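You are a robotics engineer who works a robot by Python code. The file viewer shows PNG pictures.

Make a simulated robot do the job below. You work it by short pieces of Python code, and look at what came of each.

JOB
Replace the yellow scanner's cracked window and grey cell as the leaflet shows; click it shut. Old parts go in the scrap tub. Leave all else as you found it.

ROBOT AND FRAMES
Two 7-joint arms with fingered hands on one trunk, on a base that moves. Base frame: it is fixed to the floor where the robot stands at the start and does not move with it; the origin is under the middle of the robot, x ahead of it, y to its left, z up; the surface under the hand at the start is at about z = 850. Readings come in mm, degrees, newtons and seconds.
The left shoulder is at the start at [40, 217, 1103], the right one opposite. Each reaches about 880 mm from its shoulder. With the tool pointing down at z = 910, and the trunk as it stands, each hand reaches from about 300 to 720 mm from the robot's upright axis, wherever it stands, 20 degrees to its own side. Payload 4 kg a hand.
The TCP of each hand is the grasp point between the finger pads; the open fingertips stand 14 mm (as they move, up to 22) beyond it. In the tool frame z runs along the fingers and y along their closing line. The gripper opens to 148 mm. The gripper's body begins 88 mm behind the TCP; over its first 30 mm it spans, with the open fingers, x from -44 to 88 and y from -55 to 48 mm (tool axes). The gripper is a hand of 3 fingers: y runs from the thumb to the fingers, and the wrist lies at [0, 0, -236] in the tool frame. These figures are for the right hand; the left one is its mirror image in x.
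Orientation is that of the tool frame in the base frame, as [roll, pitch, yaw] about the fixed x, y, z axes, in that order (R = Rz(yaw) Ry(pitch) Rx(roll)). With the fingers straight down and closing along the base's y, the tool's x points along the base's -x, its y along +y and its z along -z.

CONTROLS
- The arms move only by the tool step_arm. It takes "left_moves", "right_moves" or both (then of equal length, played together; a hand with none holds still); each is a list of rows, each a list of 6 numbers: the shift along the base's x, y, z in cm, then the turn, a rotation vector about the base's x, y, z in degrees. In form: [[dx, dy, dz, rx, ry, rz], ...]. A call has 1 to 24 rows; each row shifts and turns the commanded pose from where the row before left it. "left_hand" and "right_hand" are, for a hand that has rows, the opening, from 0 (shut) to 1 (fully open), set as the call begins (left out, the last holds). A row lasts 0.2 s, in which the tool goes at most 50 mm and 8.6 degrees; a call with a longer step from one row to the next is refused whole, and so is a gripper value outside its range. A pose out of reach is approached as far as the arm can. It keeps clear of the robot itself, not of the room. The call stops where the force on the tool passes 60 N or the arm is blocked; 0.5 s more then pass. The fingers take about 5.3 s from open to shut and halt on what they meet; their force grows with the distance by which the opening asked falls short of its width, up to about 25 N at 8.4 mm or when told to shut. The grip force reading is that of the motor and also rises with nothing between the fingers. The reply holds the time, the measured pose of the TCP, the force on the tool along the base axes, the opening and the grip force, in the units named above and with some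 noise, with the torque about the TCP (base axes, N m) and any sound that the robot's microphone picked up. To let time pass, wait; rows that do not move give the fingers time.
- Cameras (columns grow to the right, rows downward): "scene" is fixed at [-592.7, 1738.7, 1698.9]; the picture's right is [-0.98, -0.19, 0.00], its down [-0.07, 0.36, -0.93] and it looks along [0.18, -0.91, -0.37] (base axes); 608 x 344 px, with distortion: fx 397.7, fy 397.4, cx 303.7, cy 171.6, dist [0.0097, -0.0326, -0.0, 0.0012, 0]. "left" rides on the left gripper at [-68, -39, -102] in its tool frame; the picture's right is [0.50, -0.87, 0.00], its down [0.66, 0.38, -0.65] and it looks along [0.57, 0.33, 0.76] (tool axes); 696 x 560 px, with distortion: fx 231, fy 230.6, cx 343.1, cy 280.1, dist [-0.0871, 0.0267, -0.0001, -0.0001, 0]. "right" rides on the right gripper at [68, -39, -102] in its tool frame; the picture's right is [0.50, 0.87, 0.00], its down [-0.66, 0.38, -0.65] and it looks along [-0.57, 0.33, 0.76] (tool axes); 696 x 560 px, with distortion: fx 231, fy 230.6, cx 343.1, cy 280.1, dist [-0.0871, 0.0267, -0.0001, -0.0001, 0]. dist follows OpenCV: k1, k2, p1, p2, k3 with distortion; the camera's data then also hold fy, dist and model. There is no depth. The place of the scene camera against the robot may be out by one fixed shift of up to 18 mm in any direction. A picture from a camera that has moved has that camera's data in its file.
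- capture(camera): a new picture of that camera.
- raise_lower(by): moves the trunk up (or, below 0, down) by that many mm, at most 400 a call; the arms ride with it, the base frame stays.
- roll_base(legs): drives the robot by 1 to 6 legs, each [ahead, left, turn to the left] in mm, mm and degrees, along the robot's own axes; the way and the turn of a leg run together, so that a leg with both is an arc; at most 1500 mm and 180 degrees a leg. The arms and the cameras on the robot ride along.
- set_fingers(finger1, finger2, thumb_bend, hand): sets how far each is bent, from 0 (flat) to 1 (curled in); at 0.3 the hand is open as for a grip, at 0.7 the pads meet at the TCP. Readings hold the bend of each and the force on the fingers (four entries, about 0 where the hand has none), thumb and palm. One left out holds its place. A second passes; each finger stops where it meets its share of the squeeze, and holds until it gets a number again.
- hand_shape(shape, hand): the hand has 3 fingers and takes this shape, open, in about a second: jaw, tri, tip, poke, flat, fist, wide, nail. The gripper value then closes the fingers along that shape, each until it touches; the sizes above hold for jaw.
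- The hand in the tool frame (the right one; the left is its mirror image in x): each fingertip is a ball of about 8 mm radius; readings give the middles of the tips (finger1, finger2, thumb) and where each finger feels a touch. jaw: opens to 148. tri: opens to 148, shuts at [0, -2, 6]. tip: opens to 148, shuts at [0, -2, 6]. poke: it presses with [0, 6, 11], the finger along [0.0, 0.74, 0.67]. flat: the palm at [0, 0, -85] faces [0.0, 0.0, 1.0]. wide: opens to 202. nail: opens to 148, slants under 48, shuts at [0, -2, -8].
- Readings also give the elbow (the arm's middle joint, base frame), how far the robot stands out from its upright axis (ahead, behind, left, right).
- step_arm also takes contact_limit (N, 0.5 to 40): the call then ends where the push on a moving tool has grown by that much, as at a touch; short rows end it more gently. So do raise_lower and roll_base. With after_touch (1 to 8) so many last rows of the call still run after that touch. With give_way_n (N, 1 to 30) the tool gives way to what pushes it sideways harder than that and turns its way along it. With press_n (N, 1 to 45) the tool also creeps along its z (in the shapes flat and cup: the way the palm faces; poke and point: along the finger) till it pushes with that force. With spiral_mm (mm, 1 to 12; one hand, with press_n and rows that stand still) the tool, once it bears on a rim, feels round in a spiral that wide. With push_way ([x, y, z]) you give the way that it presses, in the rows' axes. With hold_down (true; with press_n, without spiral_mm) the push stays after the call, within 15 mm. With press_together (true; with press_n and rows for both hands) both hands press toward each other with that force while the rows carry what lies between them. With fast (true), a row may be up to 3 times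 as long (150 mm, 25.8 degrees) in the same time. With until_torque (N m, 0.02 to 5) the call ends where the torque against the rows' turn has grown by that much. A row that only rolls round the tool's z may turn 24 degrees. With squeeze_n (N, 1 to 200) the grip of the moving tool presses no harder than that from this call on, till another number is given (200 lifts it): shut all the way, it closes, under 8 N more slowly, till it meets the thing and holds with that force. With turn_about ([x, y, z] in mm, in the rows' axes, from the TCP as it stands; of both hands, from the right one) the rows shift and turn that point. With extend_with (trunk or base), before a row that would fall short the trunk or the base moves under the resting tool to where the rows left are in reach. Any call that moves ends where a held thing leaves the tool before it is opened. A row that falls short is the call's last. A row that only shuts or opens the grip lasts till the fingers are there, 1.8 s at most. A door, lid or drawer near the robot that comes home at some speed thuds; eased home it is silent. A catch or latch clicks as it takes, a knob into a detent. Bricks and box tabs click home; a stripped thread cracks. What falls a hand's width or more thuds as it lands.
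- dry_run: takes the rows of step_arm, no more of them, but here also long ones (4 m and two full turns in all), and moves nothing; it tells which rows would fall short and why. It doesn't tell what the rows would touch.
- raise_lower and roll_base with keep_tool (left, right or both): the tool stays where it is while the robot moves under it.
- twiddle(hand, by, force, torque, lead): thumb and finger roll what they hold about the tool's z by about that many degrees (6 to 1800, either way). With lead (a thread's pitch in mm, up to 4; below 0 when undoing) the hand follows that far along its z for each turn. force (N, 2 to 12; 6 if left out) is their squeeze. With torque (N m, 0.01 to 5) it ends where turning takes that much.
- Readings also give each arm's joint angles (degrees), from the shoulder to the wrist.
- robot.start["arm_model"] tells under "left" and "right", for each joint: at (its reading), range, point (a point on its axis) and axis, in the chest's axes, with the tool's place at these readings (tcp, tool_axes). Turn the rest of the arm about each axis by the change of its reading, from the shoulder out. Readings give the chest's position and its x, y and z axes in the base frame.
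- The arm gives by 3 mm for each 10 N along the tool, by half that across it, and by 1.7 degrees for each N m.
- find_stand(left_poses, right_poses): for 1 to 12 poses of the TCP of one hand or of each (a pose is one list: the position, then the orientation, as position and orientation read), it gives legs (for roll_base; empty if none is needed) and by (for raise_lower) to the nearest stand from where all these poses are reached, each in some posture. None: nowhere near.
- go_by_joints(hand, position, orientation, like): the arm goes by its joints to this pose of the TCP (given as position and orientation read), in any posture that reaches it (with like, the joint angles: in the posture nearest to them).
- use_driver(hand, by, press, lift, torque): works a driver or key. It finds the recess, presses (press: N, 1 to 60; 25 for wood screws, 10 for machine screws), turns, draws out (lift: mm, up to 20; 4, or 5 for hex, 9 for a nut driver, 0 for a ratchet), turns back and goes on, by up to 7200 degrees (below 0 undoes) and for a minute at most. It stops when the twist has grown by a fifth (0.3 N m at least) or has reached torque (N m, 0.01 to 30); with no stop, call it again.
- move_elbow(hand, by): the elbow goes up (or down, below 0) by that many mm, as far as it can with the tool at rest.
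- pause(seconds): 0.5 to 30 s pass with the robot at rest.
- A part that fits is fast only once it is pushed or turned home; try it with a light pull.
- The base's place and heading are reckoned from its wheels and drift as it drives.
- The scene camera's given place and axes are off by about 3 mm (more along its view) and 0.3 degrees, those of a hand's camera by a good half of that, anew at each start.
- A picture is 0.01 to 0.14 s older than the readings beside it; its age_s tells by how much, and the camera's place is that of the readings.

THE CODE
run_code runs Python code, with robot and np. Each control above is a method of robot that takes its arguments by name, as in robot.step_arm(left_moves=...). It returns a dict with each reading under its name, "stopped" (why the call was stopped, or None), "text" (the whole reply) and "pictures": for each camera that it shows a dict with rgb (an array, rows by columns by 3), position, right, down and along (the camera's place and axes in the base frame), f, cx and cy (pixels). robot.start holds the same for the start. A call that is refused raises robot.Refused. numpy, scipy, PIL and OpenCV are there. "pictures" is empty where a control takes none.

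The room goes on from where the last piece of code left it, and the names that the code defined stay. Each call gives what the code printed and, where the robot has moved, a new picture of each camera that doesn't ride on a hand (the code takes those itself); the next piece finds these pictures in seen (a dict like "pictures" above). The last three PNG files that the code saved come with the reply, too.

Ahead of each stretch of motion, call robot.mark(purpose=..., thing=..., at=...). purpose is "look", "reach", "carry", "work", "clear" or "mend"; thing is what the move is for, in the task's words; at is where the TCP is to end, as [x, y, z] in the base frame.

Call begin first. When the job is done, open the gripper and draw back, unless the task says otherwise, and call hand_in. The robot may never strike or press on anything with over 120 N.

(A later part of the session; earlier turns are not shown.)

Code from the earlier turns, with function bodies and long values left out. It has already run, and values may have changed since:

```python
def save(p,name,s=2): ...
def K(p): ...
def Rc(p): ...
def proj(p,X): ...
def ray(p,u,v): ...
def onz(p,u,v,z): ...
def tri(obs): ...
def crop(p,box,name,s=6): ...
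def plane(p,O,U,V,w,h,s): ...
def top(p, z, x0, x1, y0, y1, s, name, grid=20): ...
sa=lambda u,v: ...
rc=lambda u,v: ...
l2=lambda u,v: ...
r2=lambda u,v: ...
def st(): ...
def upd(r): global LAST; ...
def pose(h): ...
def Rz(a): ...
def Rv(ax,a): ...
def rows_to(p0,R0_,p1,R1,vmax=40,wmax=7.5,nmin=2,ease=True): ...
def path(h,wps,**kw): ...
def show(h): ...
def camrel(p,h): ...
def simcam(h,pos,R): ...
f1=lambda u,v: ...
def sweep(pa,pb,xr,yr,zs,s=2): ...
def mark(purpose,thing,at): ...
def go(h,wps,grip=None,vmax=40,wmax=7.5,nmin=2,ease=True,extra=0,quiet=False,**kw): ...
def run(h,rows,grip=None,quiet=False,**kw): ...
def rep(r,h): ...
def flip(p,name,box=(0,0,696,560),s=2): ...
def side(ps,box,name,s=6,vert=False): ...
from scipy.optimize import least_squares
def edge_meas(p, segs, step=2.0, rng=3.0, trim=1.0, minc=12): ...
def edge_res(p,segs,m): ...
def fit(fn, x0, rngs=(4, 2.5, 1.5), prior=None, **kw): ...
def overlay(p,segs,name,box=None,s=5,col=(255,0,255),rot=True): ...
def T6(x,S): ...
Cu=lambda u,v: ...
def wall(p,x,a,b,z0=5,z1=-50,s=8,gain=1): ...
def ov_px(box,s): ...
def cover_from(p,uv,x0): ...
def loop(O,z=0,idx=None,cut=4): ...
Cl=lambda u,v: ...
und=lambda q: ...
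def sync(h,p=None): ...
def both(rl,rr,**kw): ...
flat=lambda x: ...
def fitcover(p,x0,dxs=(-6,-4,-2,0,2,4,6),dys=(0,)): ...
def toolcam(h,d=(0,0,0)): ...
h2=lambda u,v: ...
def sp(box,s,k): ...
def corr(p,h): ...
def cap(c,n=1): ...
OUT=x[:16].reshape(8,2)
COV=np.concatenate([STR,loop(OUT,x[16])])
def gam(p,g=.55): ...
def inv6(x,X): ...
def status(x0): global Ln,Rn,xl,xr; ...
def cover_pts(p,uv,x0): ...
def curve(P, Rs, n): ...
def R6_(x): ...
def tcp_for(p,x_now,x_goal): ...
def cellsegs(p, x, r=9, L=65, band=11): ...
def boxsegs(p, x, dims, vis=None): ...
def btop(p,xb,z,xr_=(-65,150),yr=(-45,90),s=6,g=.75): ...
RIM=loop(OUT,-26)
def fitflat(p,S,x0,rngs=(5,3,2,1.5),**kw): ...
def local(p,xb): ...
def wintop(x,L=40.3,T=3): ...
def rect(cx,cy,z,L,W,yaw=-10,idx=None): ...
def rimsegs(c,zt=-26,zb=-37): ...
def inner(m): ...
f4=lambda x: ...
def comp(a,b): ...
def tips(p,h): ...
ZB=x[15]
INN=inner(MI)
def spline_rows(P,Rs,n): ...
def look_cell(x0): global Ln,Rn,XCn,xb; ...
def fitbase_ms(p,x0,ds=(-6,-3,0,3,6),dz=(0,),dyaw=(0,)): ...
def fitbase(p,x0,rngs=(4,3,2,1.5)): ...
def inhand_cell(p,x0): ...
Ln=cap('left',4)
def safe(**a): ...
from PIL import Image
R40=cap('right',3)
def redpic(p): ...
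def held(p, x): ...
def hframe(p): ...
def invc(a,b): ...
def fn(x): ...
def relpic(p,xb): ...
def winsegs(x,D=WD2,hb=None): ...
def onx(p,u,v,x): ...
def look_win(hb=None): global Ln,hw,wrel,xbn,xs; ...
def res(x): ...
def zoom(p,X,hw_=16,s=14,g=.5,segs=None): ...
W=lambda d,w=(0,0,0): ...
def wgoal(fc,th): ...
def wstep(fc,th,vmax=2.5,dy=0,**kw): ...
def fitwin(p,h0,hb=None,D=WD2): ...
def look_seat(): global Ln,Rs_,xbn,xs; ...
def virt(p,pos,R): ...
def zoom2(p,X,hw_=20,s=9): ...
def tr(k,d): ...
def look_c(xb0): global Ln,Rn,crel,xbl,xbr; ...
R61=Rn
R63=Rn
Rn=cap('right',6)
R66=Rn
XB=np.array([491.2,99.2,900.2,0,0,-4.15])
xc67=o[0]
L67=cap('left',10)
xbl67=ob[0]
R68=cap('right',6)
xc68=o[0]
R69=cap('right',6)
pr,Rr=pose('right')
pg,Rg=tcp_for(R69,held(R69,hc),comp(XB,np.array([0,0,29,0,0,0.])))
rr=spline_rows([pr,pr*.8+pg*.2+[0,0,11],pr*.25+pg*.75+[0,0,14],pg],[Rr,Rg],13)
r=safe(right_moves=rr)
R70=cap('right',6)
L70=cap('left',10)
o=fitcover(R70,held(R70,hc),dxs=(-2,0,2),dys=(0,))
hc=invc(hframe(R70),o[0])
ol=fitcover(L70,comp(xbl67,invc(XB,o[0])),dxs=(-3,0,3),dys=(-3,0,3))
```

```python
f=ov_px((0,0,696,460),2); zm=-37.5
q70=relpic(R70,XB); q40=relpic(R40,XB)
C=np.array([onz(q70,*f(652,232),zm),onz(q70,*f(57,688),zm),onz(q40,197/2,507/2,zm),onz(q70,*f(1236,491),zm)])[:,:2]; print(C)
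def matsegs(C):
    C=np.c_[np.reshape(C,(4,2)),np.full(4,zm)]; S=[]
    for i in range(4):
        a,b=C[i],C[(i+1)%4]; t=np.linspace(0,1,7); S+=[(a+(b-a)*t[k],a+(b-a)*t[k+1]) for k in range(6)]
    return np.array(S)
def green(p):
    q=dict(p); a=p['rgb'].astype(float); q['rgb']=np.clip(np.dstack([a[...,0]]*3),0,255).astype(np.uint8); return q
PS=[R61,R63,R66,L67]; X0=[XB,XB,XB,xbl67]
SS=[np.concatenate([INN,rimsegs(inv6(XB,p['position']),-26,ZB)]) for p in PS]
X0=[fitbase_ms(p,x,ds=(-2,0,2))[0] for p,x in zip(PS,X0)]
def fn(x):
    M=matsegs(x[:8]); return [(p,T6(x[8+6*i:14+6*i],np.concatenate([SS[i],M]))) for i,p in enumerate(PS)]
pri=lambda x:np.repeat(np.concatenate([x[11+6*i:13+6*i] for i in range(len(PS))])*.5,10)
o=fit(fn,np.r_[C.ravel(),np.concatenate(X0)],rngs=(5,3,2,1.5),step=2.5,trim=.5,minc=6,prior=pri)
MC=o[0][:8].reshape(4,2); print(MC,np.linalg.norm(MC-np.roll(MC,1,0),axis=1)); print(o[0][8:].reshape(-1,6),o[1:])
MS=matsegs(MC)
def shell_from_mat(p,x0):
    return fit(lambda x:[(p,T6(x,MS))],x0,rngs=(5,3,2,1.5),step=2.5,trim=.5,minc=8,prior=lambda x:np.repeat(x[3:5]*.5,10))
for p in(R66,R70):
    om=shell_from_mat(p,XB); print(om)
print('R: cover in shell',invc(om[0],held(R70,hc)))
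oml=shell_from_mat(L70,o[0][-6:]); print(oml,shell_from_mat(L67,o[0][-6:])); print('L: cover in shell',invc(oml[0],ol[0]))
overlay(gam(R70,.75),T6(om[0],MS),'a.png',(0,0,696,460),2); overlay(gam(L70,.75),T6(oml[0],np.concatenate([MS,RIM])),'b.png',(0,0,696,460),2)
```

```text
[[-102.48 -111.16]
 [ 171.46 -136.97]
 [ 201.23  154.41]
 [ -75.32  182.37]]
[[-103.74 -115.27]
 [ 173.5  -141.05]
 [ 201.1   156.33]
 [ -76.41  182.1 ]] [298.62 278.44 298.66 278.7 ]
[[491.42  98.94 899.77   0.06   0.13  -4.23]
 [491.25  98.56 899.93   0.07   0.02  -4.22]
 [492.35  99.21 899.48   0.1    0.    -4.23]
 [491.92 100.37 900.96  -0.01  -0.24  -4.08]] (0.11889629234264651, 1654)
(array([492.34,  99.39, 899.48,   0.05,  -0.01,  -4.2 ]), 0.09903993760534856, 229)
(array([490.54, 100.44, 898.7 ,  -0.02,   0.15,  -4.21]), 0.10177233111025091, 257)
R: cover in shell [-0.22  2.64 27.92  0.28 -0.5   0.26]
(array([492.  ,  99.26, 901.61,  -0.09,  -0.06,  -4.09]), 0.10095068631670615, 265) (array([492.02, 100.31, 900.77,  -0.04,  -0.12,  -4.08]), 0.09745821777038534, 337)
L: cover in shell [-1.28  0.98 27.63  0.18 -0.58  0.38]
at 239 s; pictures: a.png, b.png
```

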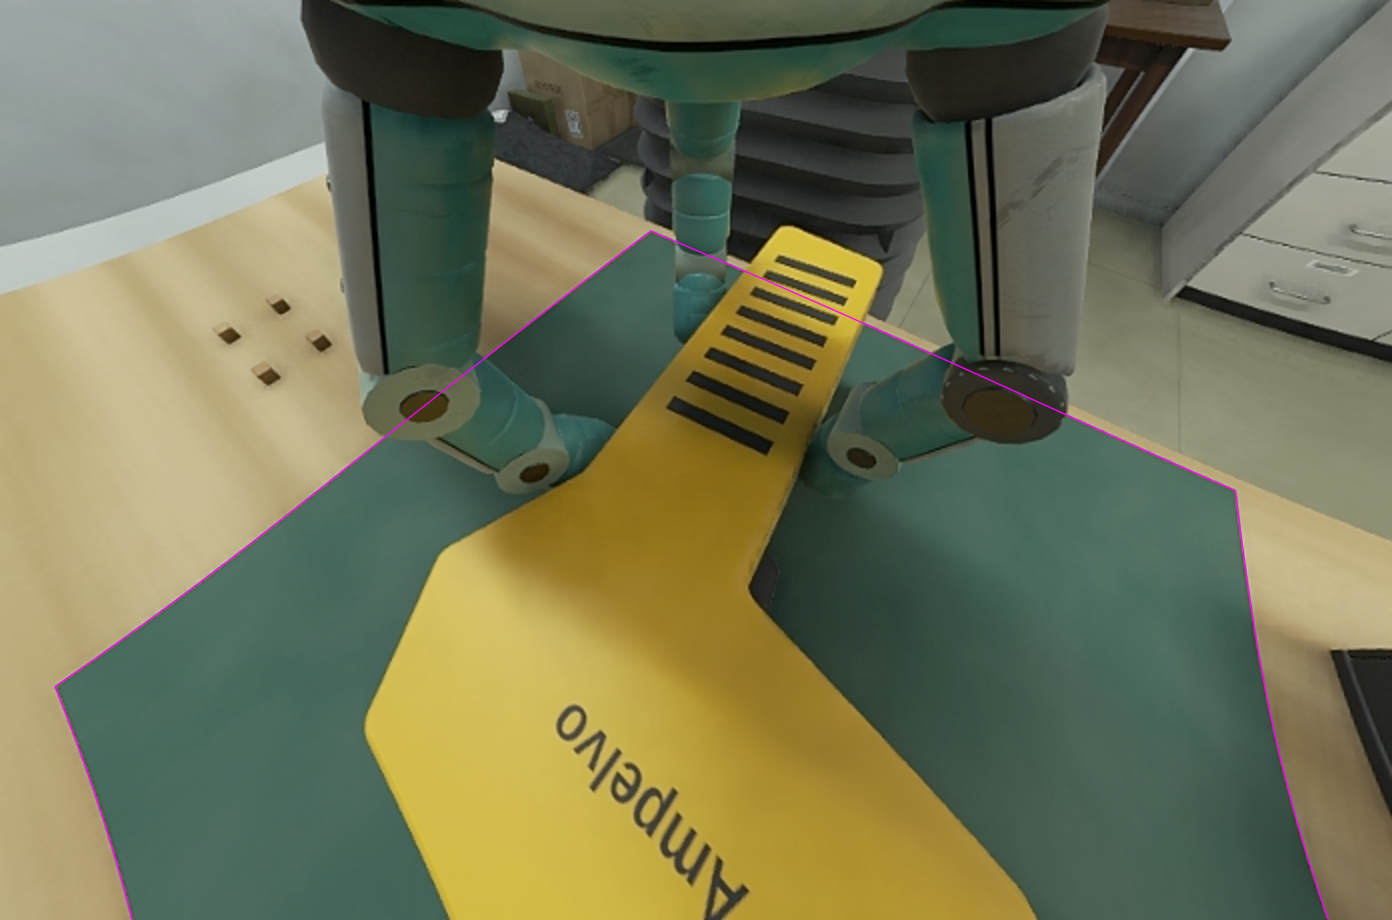

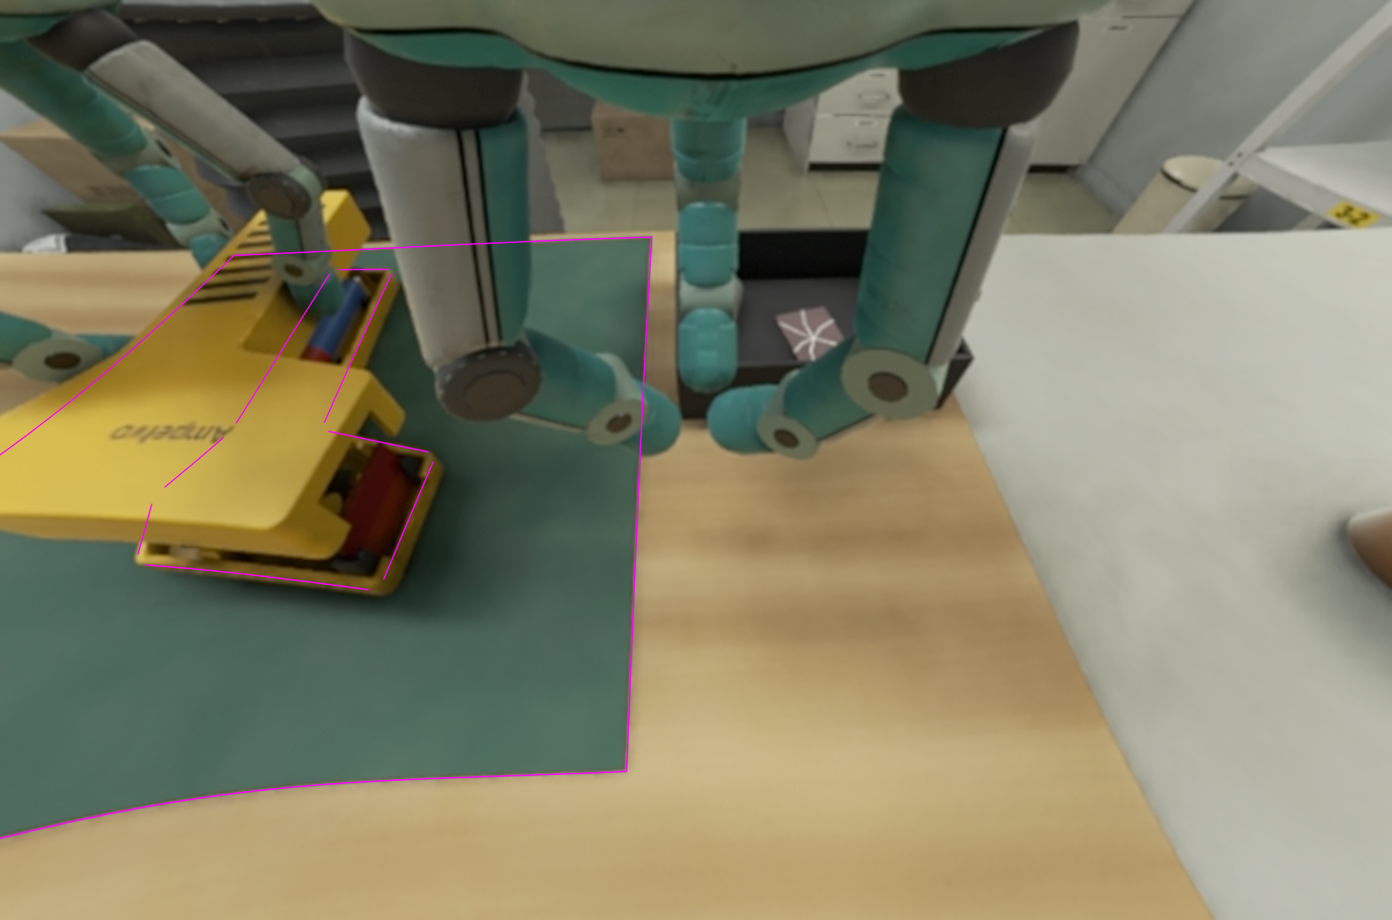

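```python
xbR=om[0]; xbL=oml[0]
def look_cov():
    global Rn,Ln,xbR,xbL,hc,relR,relL,relJ
    Rn=cap('right',6); Ln=cap('left',10)
    xbR=shell_from_mat(Rn,xbR)[0]; xbL=shell_from_mat(Ln,xbL)[0]
    o=fitcover(Rn,held(Rn,hc),dxs=(-2,0,2),dys=(-2,0,2)); hc=invc(hframe(Rn),o[0]); relR=invc(xbR,o[0])
    ol=fitcover(Ln,comp(xbL,relR),dxs=(-1,0,1),dys=(0,)); relL=invc(xbL,ol[0])
    relJ=fit(lambda x:[(Rn,T6(comp(xbR,x),COV)),(Ln,T6(comp(xbL,x),COV))],relR,rngs=(2.5,2,1.5),step=1.5,trim=.8)[0]
    print('in hand',hc,'\nR',relR,'\nL',relL,'\nJ',relJ); print('corner offsets',np.round(T6(relJ,np.c_[OUT,np.full(8,-25)])-np.c_[OUT,np.full(8,-25)],1)[[7,0,2,3,4,5]].tolist())
    bx=(465,110,696,370)
    Image.fromarray(np.hstack([overlay(gam(Ln,.6),S,None,bx,3) for S in(np.concatenate([T6(ol[0],COV),T6(xbL,RIM)]),np.zeros((0,2,3)))])).save('b.png')
    overlay(gam(Rn,.6),np.zeros((0,2,3)),'a.png',(220,90,400,360),4)
def cstep(z,bias=(0,0)):
    return tcp_for(Rn,held(Rn,hc),comp(xbR,np.array([*bias,z,0,0,0.])))
Rn=R70; sync('right',Rn); pr,Rr=pose('right')
p1,R1_=cstep(22,(.25,.3)); p2,_=cstep(10,(.25,.3))
r=run('right',rows_to(pr,Rr,p1,R1_,nmin=2,ease=False)+[list((p2-p1)*k/10)+[0,0,0] for k in(.4,.4,.2)])
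look_cov()
```

```text
time_s: 240.9 | position: [514.7, 86.4, 906.5] | orientation: [-179.3, 0.4, -5.6] | force: [1.0, -0.2, -0.3] | wrist_torque: [0.0, 0.01, -0.03] | grip_width: 46.0 | finger_force: 7.5 | shape: fingers | bend: [0.56, 0.56, 0.56] | finger forces: [4.7, 2.9, 0.1, 0.0, 7.5, 0.0] | fingertips: [[29.4, 16.5, 6.4], [-27.0, 17.6, 7.9], [0.0, -36.8, 8.1]] | touch: [[30.1, 11.2, 6.0], [-27.6, 11.5, 8.0], [-0.3, -31.9, 7.7]] | joint angles: [104.2, -2.8, -104.8, 71.8, -99.9, 95.2, -42.0] | elbow: [393.9, -170.9, 1184.7] | right joints allow a turn about the tool's z of: [220.0, -130.0] | chest position: [5.4, 1.1, 1102.5]
in hand [  23.17   -9.38    3.34   -0.49   -0.29 -178.72] 
R [ 0.83 -0.88 10.43  0.1   0.19 -0.2 ] 
L [-0.34 -2.77  9.86 -0.12  0.   -0.04] 
J [ 1.52 -0.65 11.25  0.53 -0.2  -0.07]
corner offsets [[1.6, -0.3, 10.9], [1.6, -0.4, 11.3], [1.7, -0.5, 12.3], [1.7, -0.6, 12.4], [1.6, -0.6, 11.4], [1.6, -0.5, 11.2]]
at 241 s; pictures: scene, b.png, a.png
```

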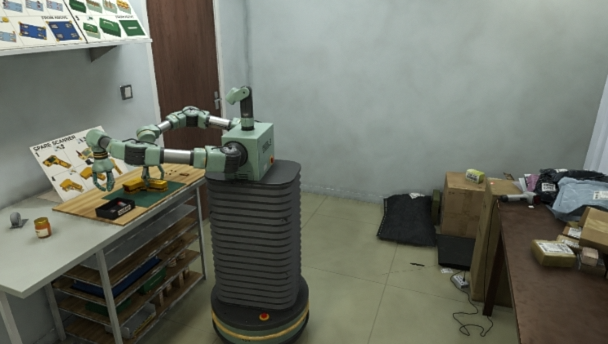

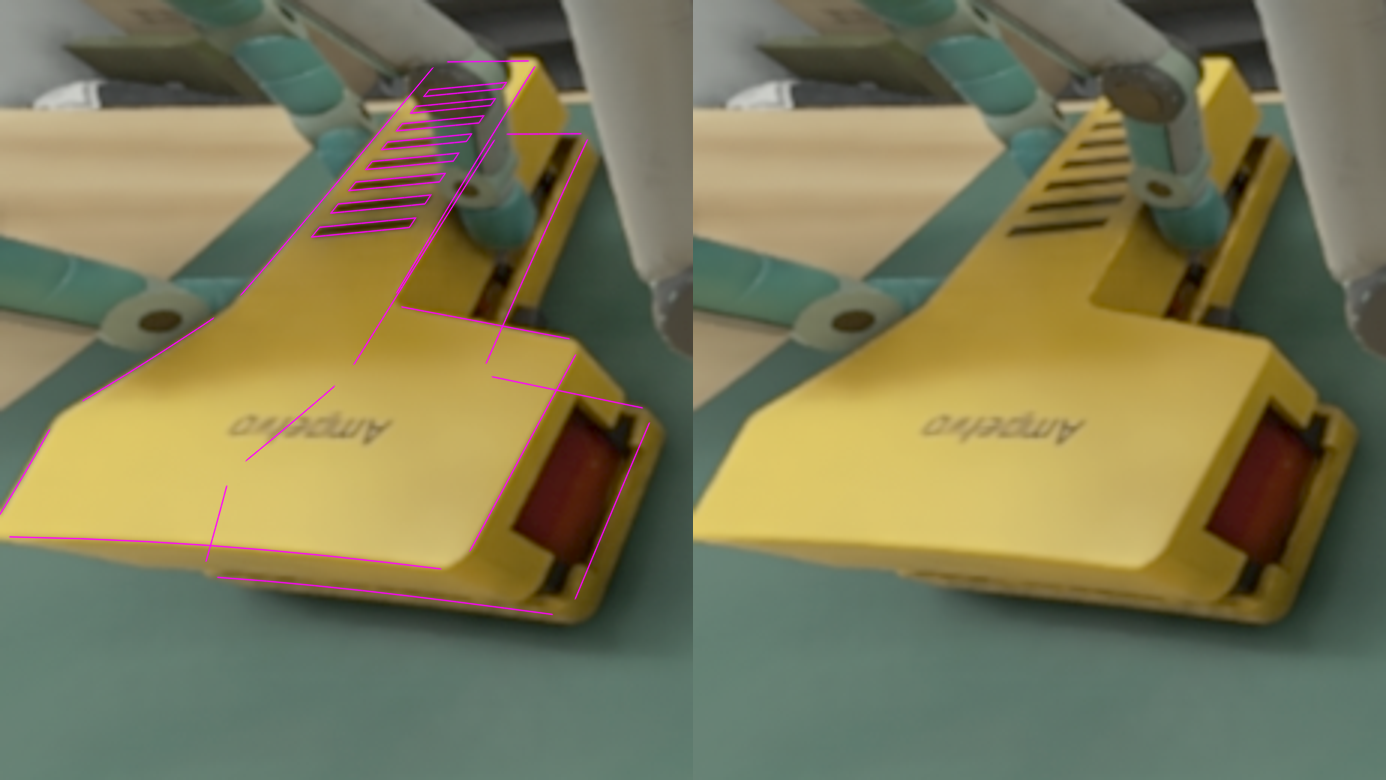

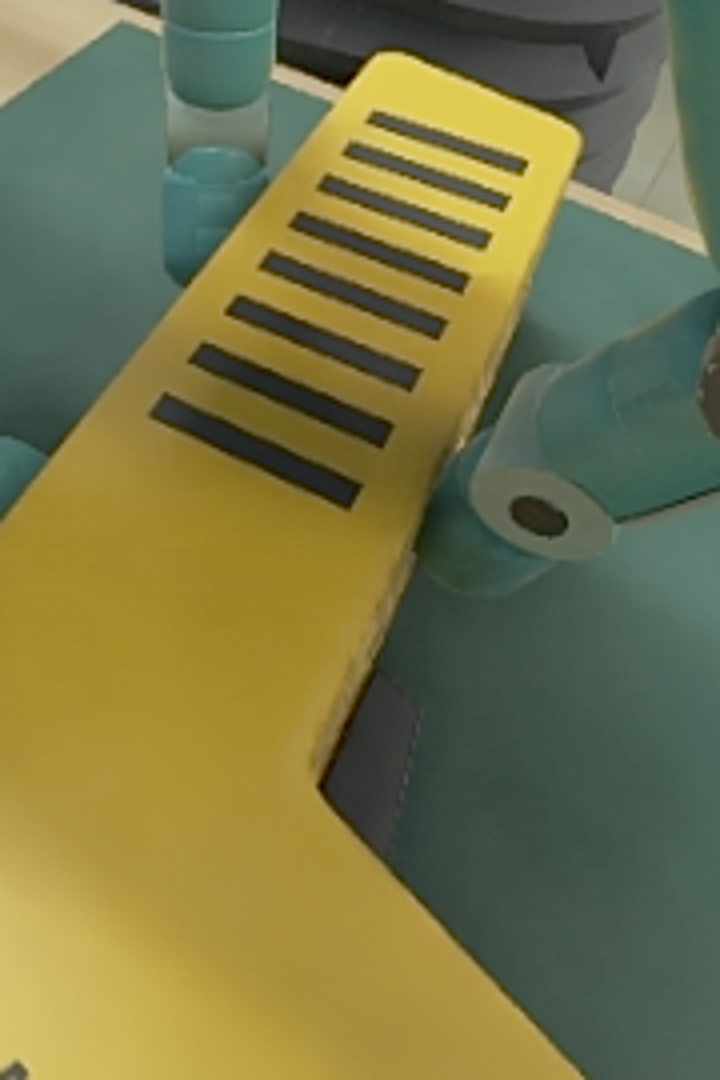

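```python
Rs_=R6_(flat(xbR))
r=run('right',[W([-.5,.9,-1],[0,0,.1]),W([0,0,-2]),W([0,0,-1.5])])
look_cov()
```

```text
time_s: 241.9 | position: [514.9, 87.3, 902.4] | orientation: [-179.3, 0.4, -5.6] | force: [0.4, -0.3, -0.1] | wrist_torque: [0.0, 0.01, 0.0] | grip_width: 46.0 | finger_force: 7.6 | shape: fingers | bend: [0.56, 0.56, 0.56] | finger forces: [4.7, 2.9, 0.0, 0.0, 7.7, 0.0] | fingertips: [[29.4, 16.5, 6.4], [-27.0, 17.6, 7.9], [0.0, -36.8, 8.1]] | touch: [[28.8, 11.0, 5.4], [-27.4, 11.0, 8.0], [-0.1, -32.1, 7.6]] | joint angles: [103.8, -2.9, -104.9, 72.0, -100.1, 94.8, -41.5] | elbow: [395.2, -168.5, 1179.0] | right joints allow a turn about the tool's z of: [220.0, -130.0] | chest position: [5.4, 1.2, 1102.5]
in hand [  23.16   -9.4     3.35   -0.56   -0.29 -178.71] 
R [ 0.1  -0.12  6.55  0.09  0.19 -0.21] 
L [-1.18 -1.67  6.   -0.17  0.03 -0.04] 
J [ 0.76  0.16  7.36  0.37 -0.19 -0.03]
corner offsets [[0.8, 0.4, 7.0], [0.9, 0.4, 7.3], [0.9, 0.3, 8.2], [0.9, 0.2, 8.3], [0.8, 0.2, 7.6], [0.8, 0.3, 7.4]]
at 242 s; pictures: scene, b.png, a.png
```

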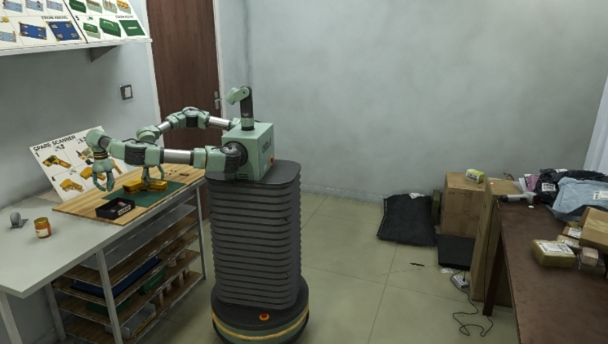

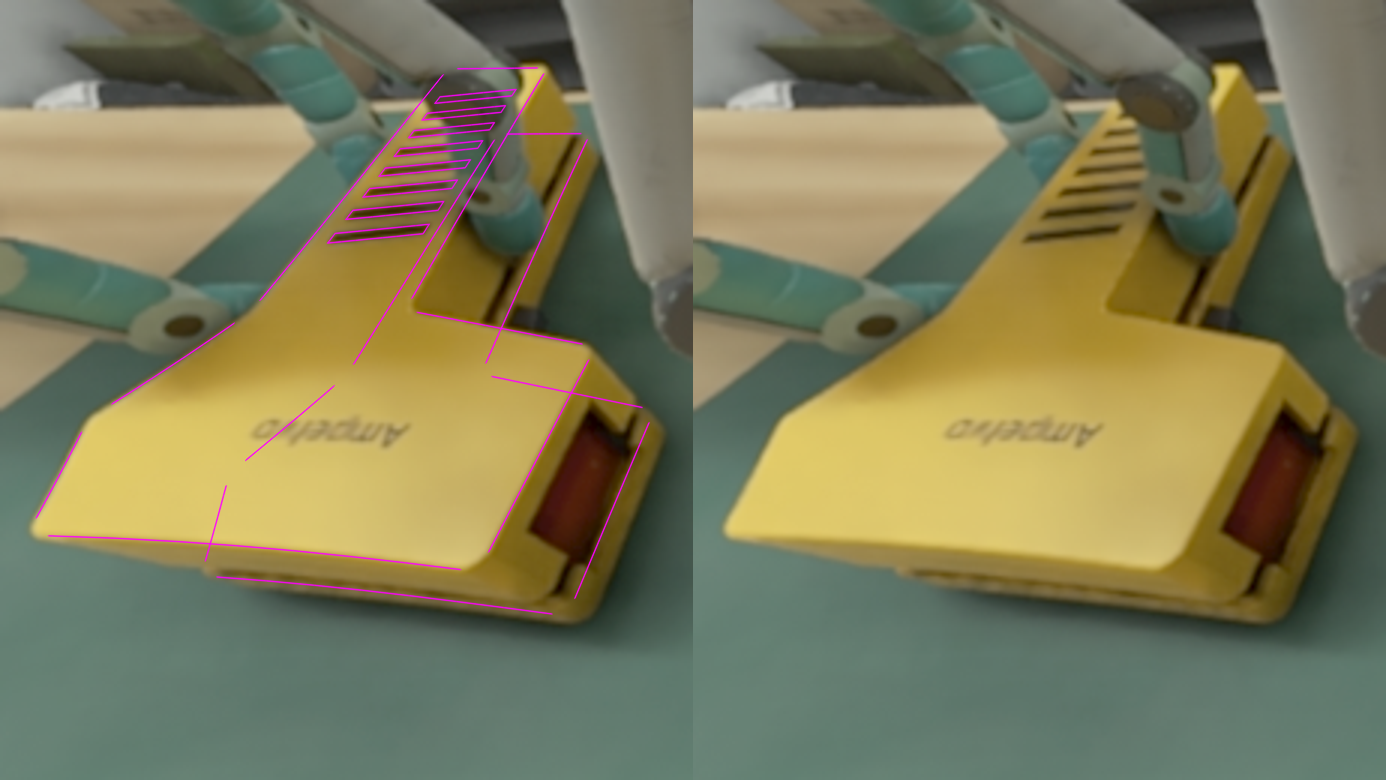

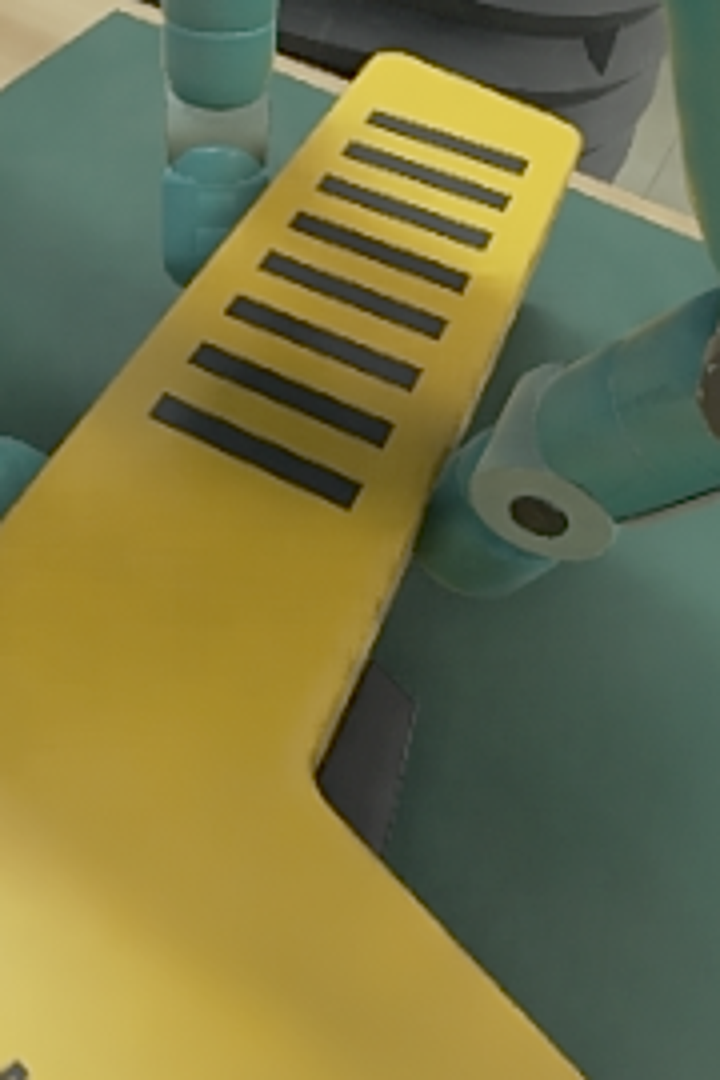

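```python
r=run('right',[W([0,.2,-1],[0,0,.1])]+[W([0,0,-1])]*7,contact_limit=3)
look_cov()
```

```text
time_s: 243.8 | position: [514.4, 87.7, 896.2] | orientation: [-179.3, 0.2, -5.5] | force: [0.4, 0.5, 1.6] | wrist_torque: [0.01, -0.02, -0.01] | grip_width: 46.0 | finger_force: 7.7 | shape: fingers | bend: [0.56, 0.56, 0.56] | finger forces: [4.9, 2.8, 0.1, 0.0, 7.8, 0.0] | fingertips: [[29.3, 15.5, 6.0], [-27.0, 17.6, 7.9], [0.0, -36.8, 8.1]] | touch: [[28.6, 10.4, 5.4], [-27.2, 11.2, 7.8], [-0.2, -31.6, 8.1]] | joint angles: [103.2, -3.0, -105.1, 72.1, -100.4, 94.2, -41.1] | elbow: [396.4, -167.3, 1176.7] | right joints allow a turn about the tool's z of: [220.0, -130.0] | chest position: [5.2, 1.1, 1102.5]
in hand [  23.21   -9.41    3.36   -0.64   -0.84 -178.62] 
R [ 0.05  0.15  0.23 -0.03 -0.47 -0.09] 
L [-1.   -1.58 -0.3  -0.14 -0.6   0.07] 
J [ 0.69  0.37  1.01  0.46 -0.82  0.02]
corner offsets [[1.1, 0.5, 0.0], [1.0, 0.6, 0.4], [1.0, 0.6, 2.9], [1.0, 0.6, 3.6], [1.0, 0.6, 2.5], [1.1, 0.6, 2.0]]
at 244 s; pictures: scene, b.png, a.png
```

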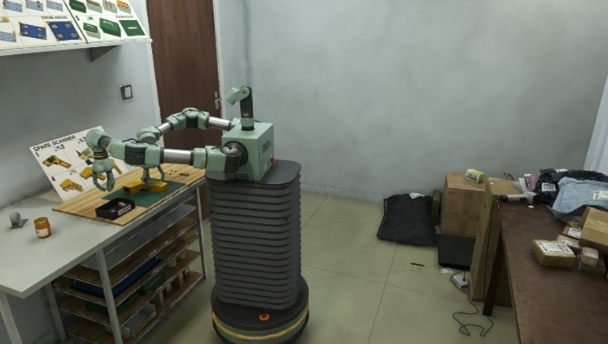

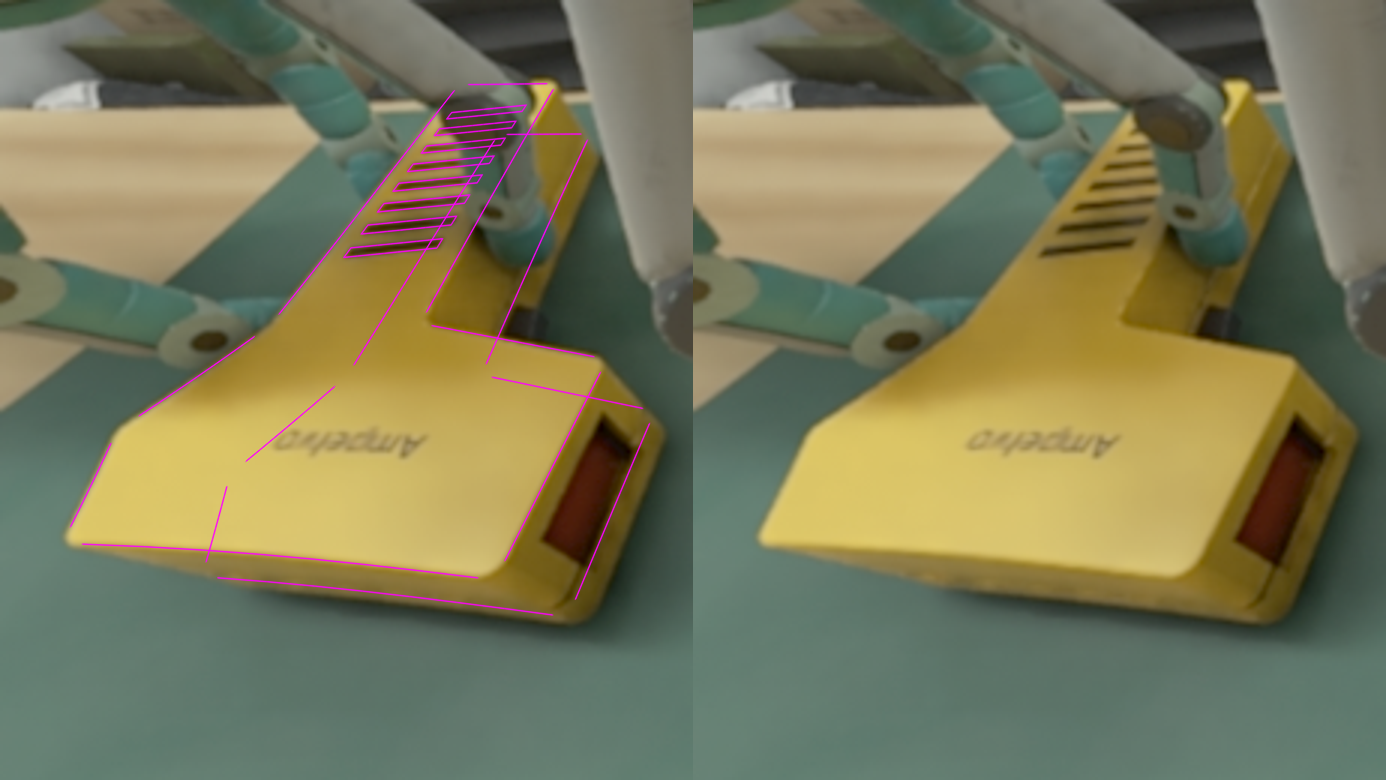

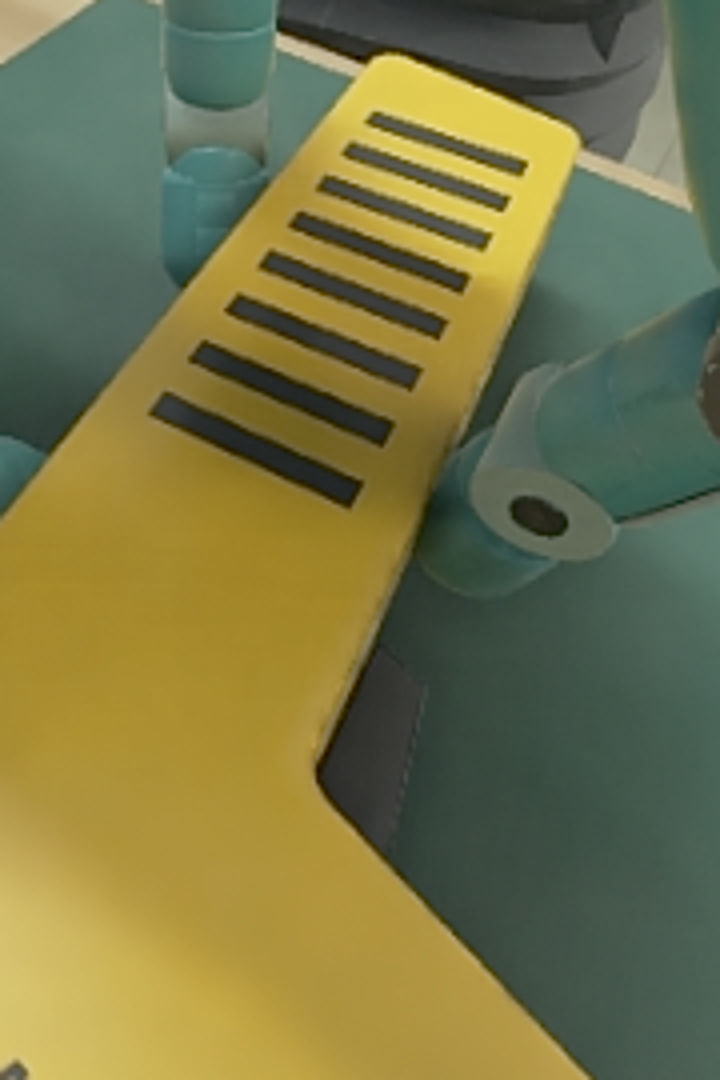

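```python
R71,L71=Rn,Ln; rel71=relR.copy()
t0=inv6(xbR,Rn['tcp']); print(t0)
mark('work','scanner cover',T6(xbR,np.array([84,6,17.])))
r=upd(robot.set_fingers(thumb_bend=.52,hand='right')); rep(r,'right')
d=np.array([84,6,23.])-t0
pts=np.array([[0,-2.5,1],[0,-3,8],[0,-3,18],[2,-2,27],[d[0]*.25,d[1]*.2,32],[d[0]*.55,d[1]*.55,33],[d[0]*.85,d[1]*.85,31],d])
r=safe(right_moves=[[float(v) for v in W(q)] for q in np.diff(np.r_[[[0,0,0]],pts],axis=0)]); rep(r,'right')
def look_top():
    global hc
    p=cap('right',1); hc=invc(hframe(p),comp(xbR,relR)); look_cov(); print('tips',inv6(comp(xbR,relR),tips(Rn,'right')))
    overlay(gam(Rn,.7),T6(comp(xbR,relR),COV),'a.png',(130,120,560,430),3)
look_top()
```

```text
[22.99 -9.81 -3.39]
time_s: 244.8 | position: [514.1, 86.8, 895.8] | orientation: [-179.4, 0.5, -5.5] | force: [0.6, 0.0, -0.7] | mean force: [-0.07, -0.15, 0.71] | wrist_torque: [0.0, 0.02, 0.01] | grip_width: 52.3 | finger_force: 0.1 | shape: fingers | bend: [0.57, 0.57, 0.52] | finger forces: [0.1, 0.2, 0.1, 0.0, 0.0, 0.0] | fingertips: [[26.9, 15.8, 6.2], [-26.7, 15.4, 8.1], [0.1, -45.8, 8.6]] | joint angles: [103.1, -2.9, -105.1, 72.3, -100.4, 94.1, -41.0] | elbow: [396.4, -167.3, 1176.7] | chest position: [5.2, 1.1, 1102.5]
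time_s: 247.0 | position: [574.7, 98.0, 922.6] | orientation: [-179.4, 1.0, -5.5] | force: [-1.9, -0.4, 6.1] | wrist_torque: [-0.04, 0.21, 0.02] | grip_width: 49.0 | finger_force: 3.6 | shape: fingers | bend: [0.57, 0.55, 0.52] | finger forces: [0.7, 6.1, 0.0, 0.0, 0.1, 0.0] | fingertips: [[27.8, 15.5, 5.4], [-29.5, 16.0, 9.2], [-0.3, -41.7, 6.0]] | touch: [[28.5, 10.8, 15.3], [-33.0, 12.9, 17.9], -] | joint angles: [103.2, -12.6, -108.6, 43.1, -96.5, 102.7, -64.0] | elbow: [384.1, -108.3, 1174.8] | right joints allow a turn about the tool's z of: [240.0, -100.0] | chest position: [4.3, 2.2, 1101.8]
in hand [ 86.07   7.   -29.11  -1.93   0.96 179.82] 
R [-4.27  1.3  -4.26 -1.4   1.95 -1.65] 
L [-2.88  3.51 -1.51 -1.79  2.27 -2.2 ] 
J [-3.12  1.47 -3.1  -2.39  1.67 -1.45]
corner offsets [[-4.3, 1.9, -0.5], [-3.4, 1.7, -2.4], [-2.0, -1.8, -8.9], [-2.3, -3.2, -10.1], [-4.6, -2.5, -5.5], [-4.8, -1.8, -4.2]]
tips [[113.48  -9.01  25.33]
 [ 56.25  -9.52  20.55]
 [ 85.21  48.11  26.18]]
at 247 s; pictures: scene, b.png, a.png
```

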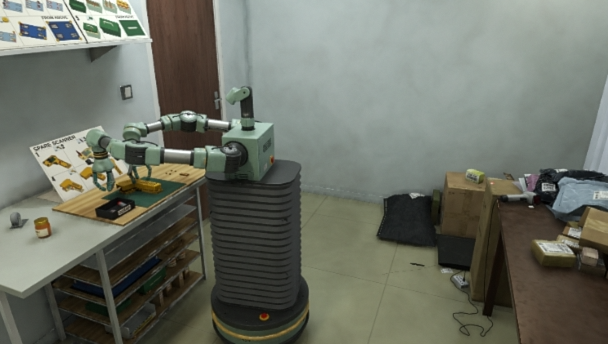

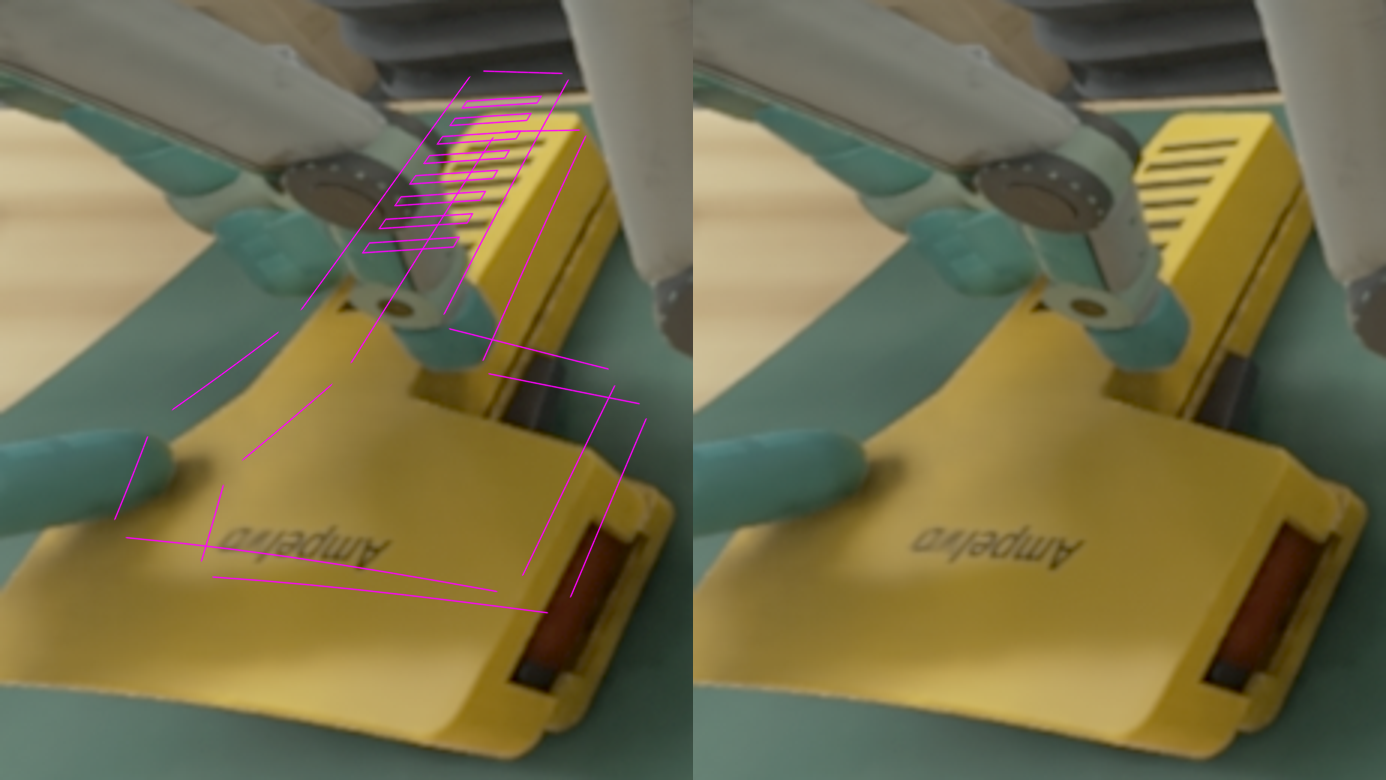

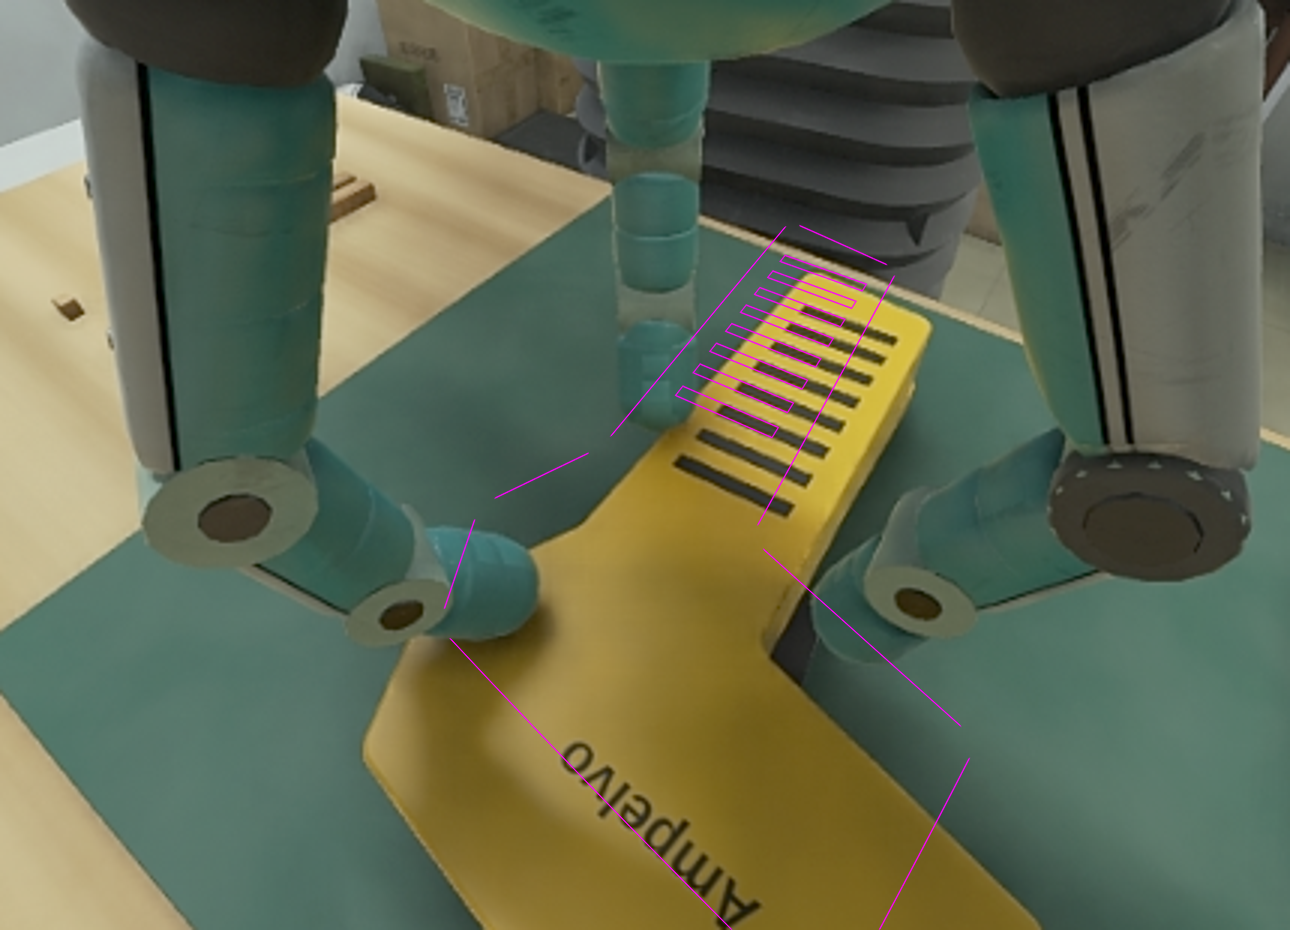

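```python
R72,L72=Rn,Ln
f=ov_px((130,120,560,430),3)
obs=[(OUT[7],(812,268)),(OUT[0],(937,318)),(OUT[1],(760,648)),(OUT[6],(583,523)),(OUT[4],(362,748))]
s=least_squares(lambda x:np.concatenate([proj(R72,T6(x,np.r_[P,0]))-f(*q) for P,q in obs]),[525,100,905,0,-2,-4]); print(s.x,s.fun)
o=fitcover(R72,s.x,dxs=(-2,0,2),dys=(-2,0,2)); print(o); xc72=o[0]
mR=shell_from_mat(R72,XB); mL=shell_from_mat(L72,xbL); print(mR,mL); mR=mR[0]; mL=mL[0]
rc=invc(mR,xc72); print('cover in mat frame',rc); print('tips in cover',inv6(xc72,tips(R72,'right')))
ol=fitcover(L72,comp(mL,rc),dxs=(-2,0,2),dys=(-2,0,2)); print(invc(mL,ol[0]),ol[1:])
overlay(gam(R72,.7),T6(xc72,COV),'a.png',(130,20,560,430),3)
flip(gam(L72,.6),'b.png',(440,80,640,360),5)
```

```text
[517.55 115.87 904.38   1.5   -1.24  -8.05] [-0.45  0.61  0.08 -0.87  0.32  1.   -0.14 -0.19  0.05 -0.57]
(array([517.94, 115.29, 904.8 ,   2.11,  -1.48,  -7.91]), 0.19803814266908598, 602)
(array([491.19, 100.7 , 900.88,   0.01,   0.11,  -4.08]), 0.1000848544935789, 333) (array([491.13, 100.54, 902.  ,   0.77,  -0.16,  -4.1 ]), 0.11712938814371518, 268)
cover in mat frame [25.64 16.46  3.96  2.11 -1.59 -3.83]
tips in cover [[ 86.03 -20.73  11.84]
 [ 28.68 -23.58  10.71]
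 [ 55.63  35.29  11.03]]
[26.09 16.02  1.74  0.64 -1.76 -3.55] (0.1074534992862049, 398)
at 247 s; pictures: a.png, b.png
```

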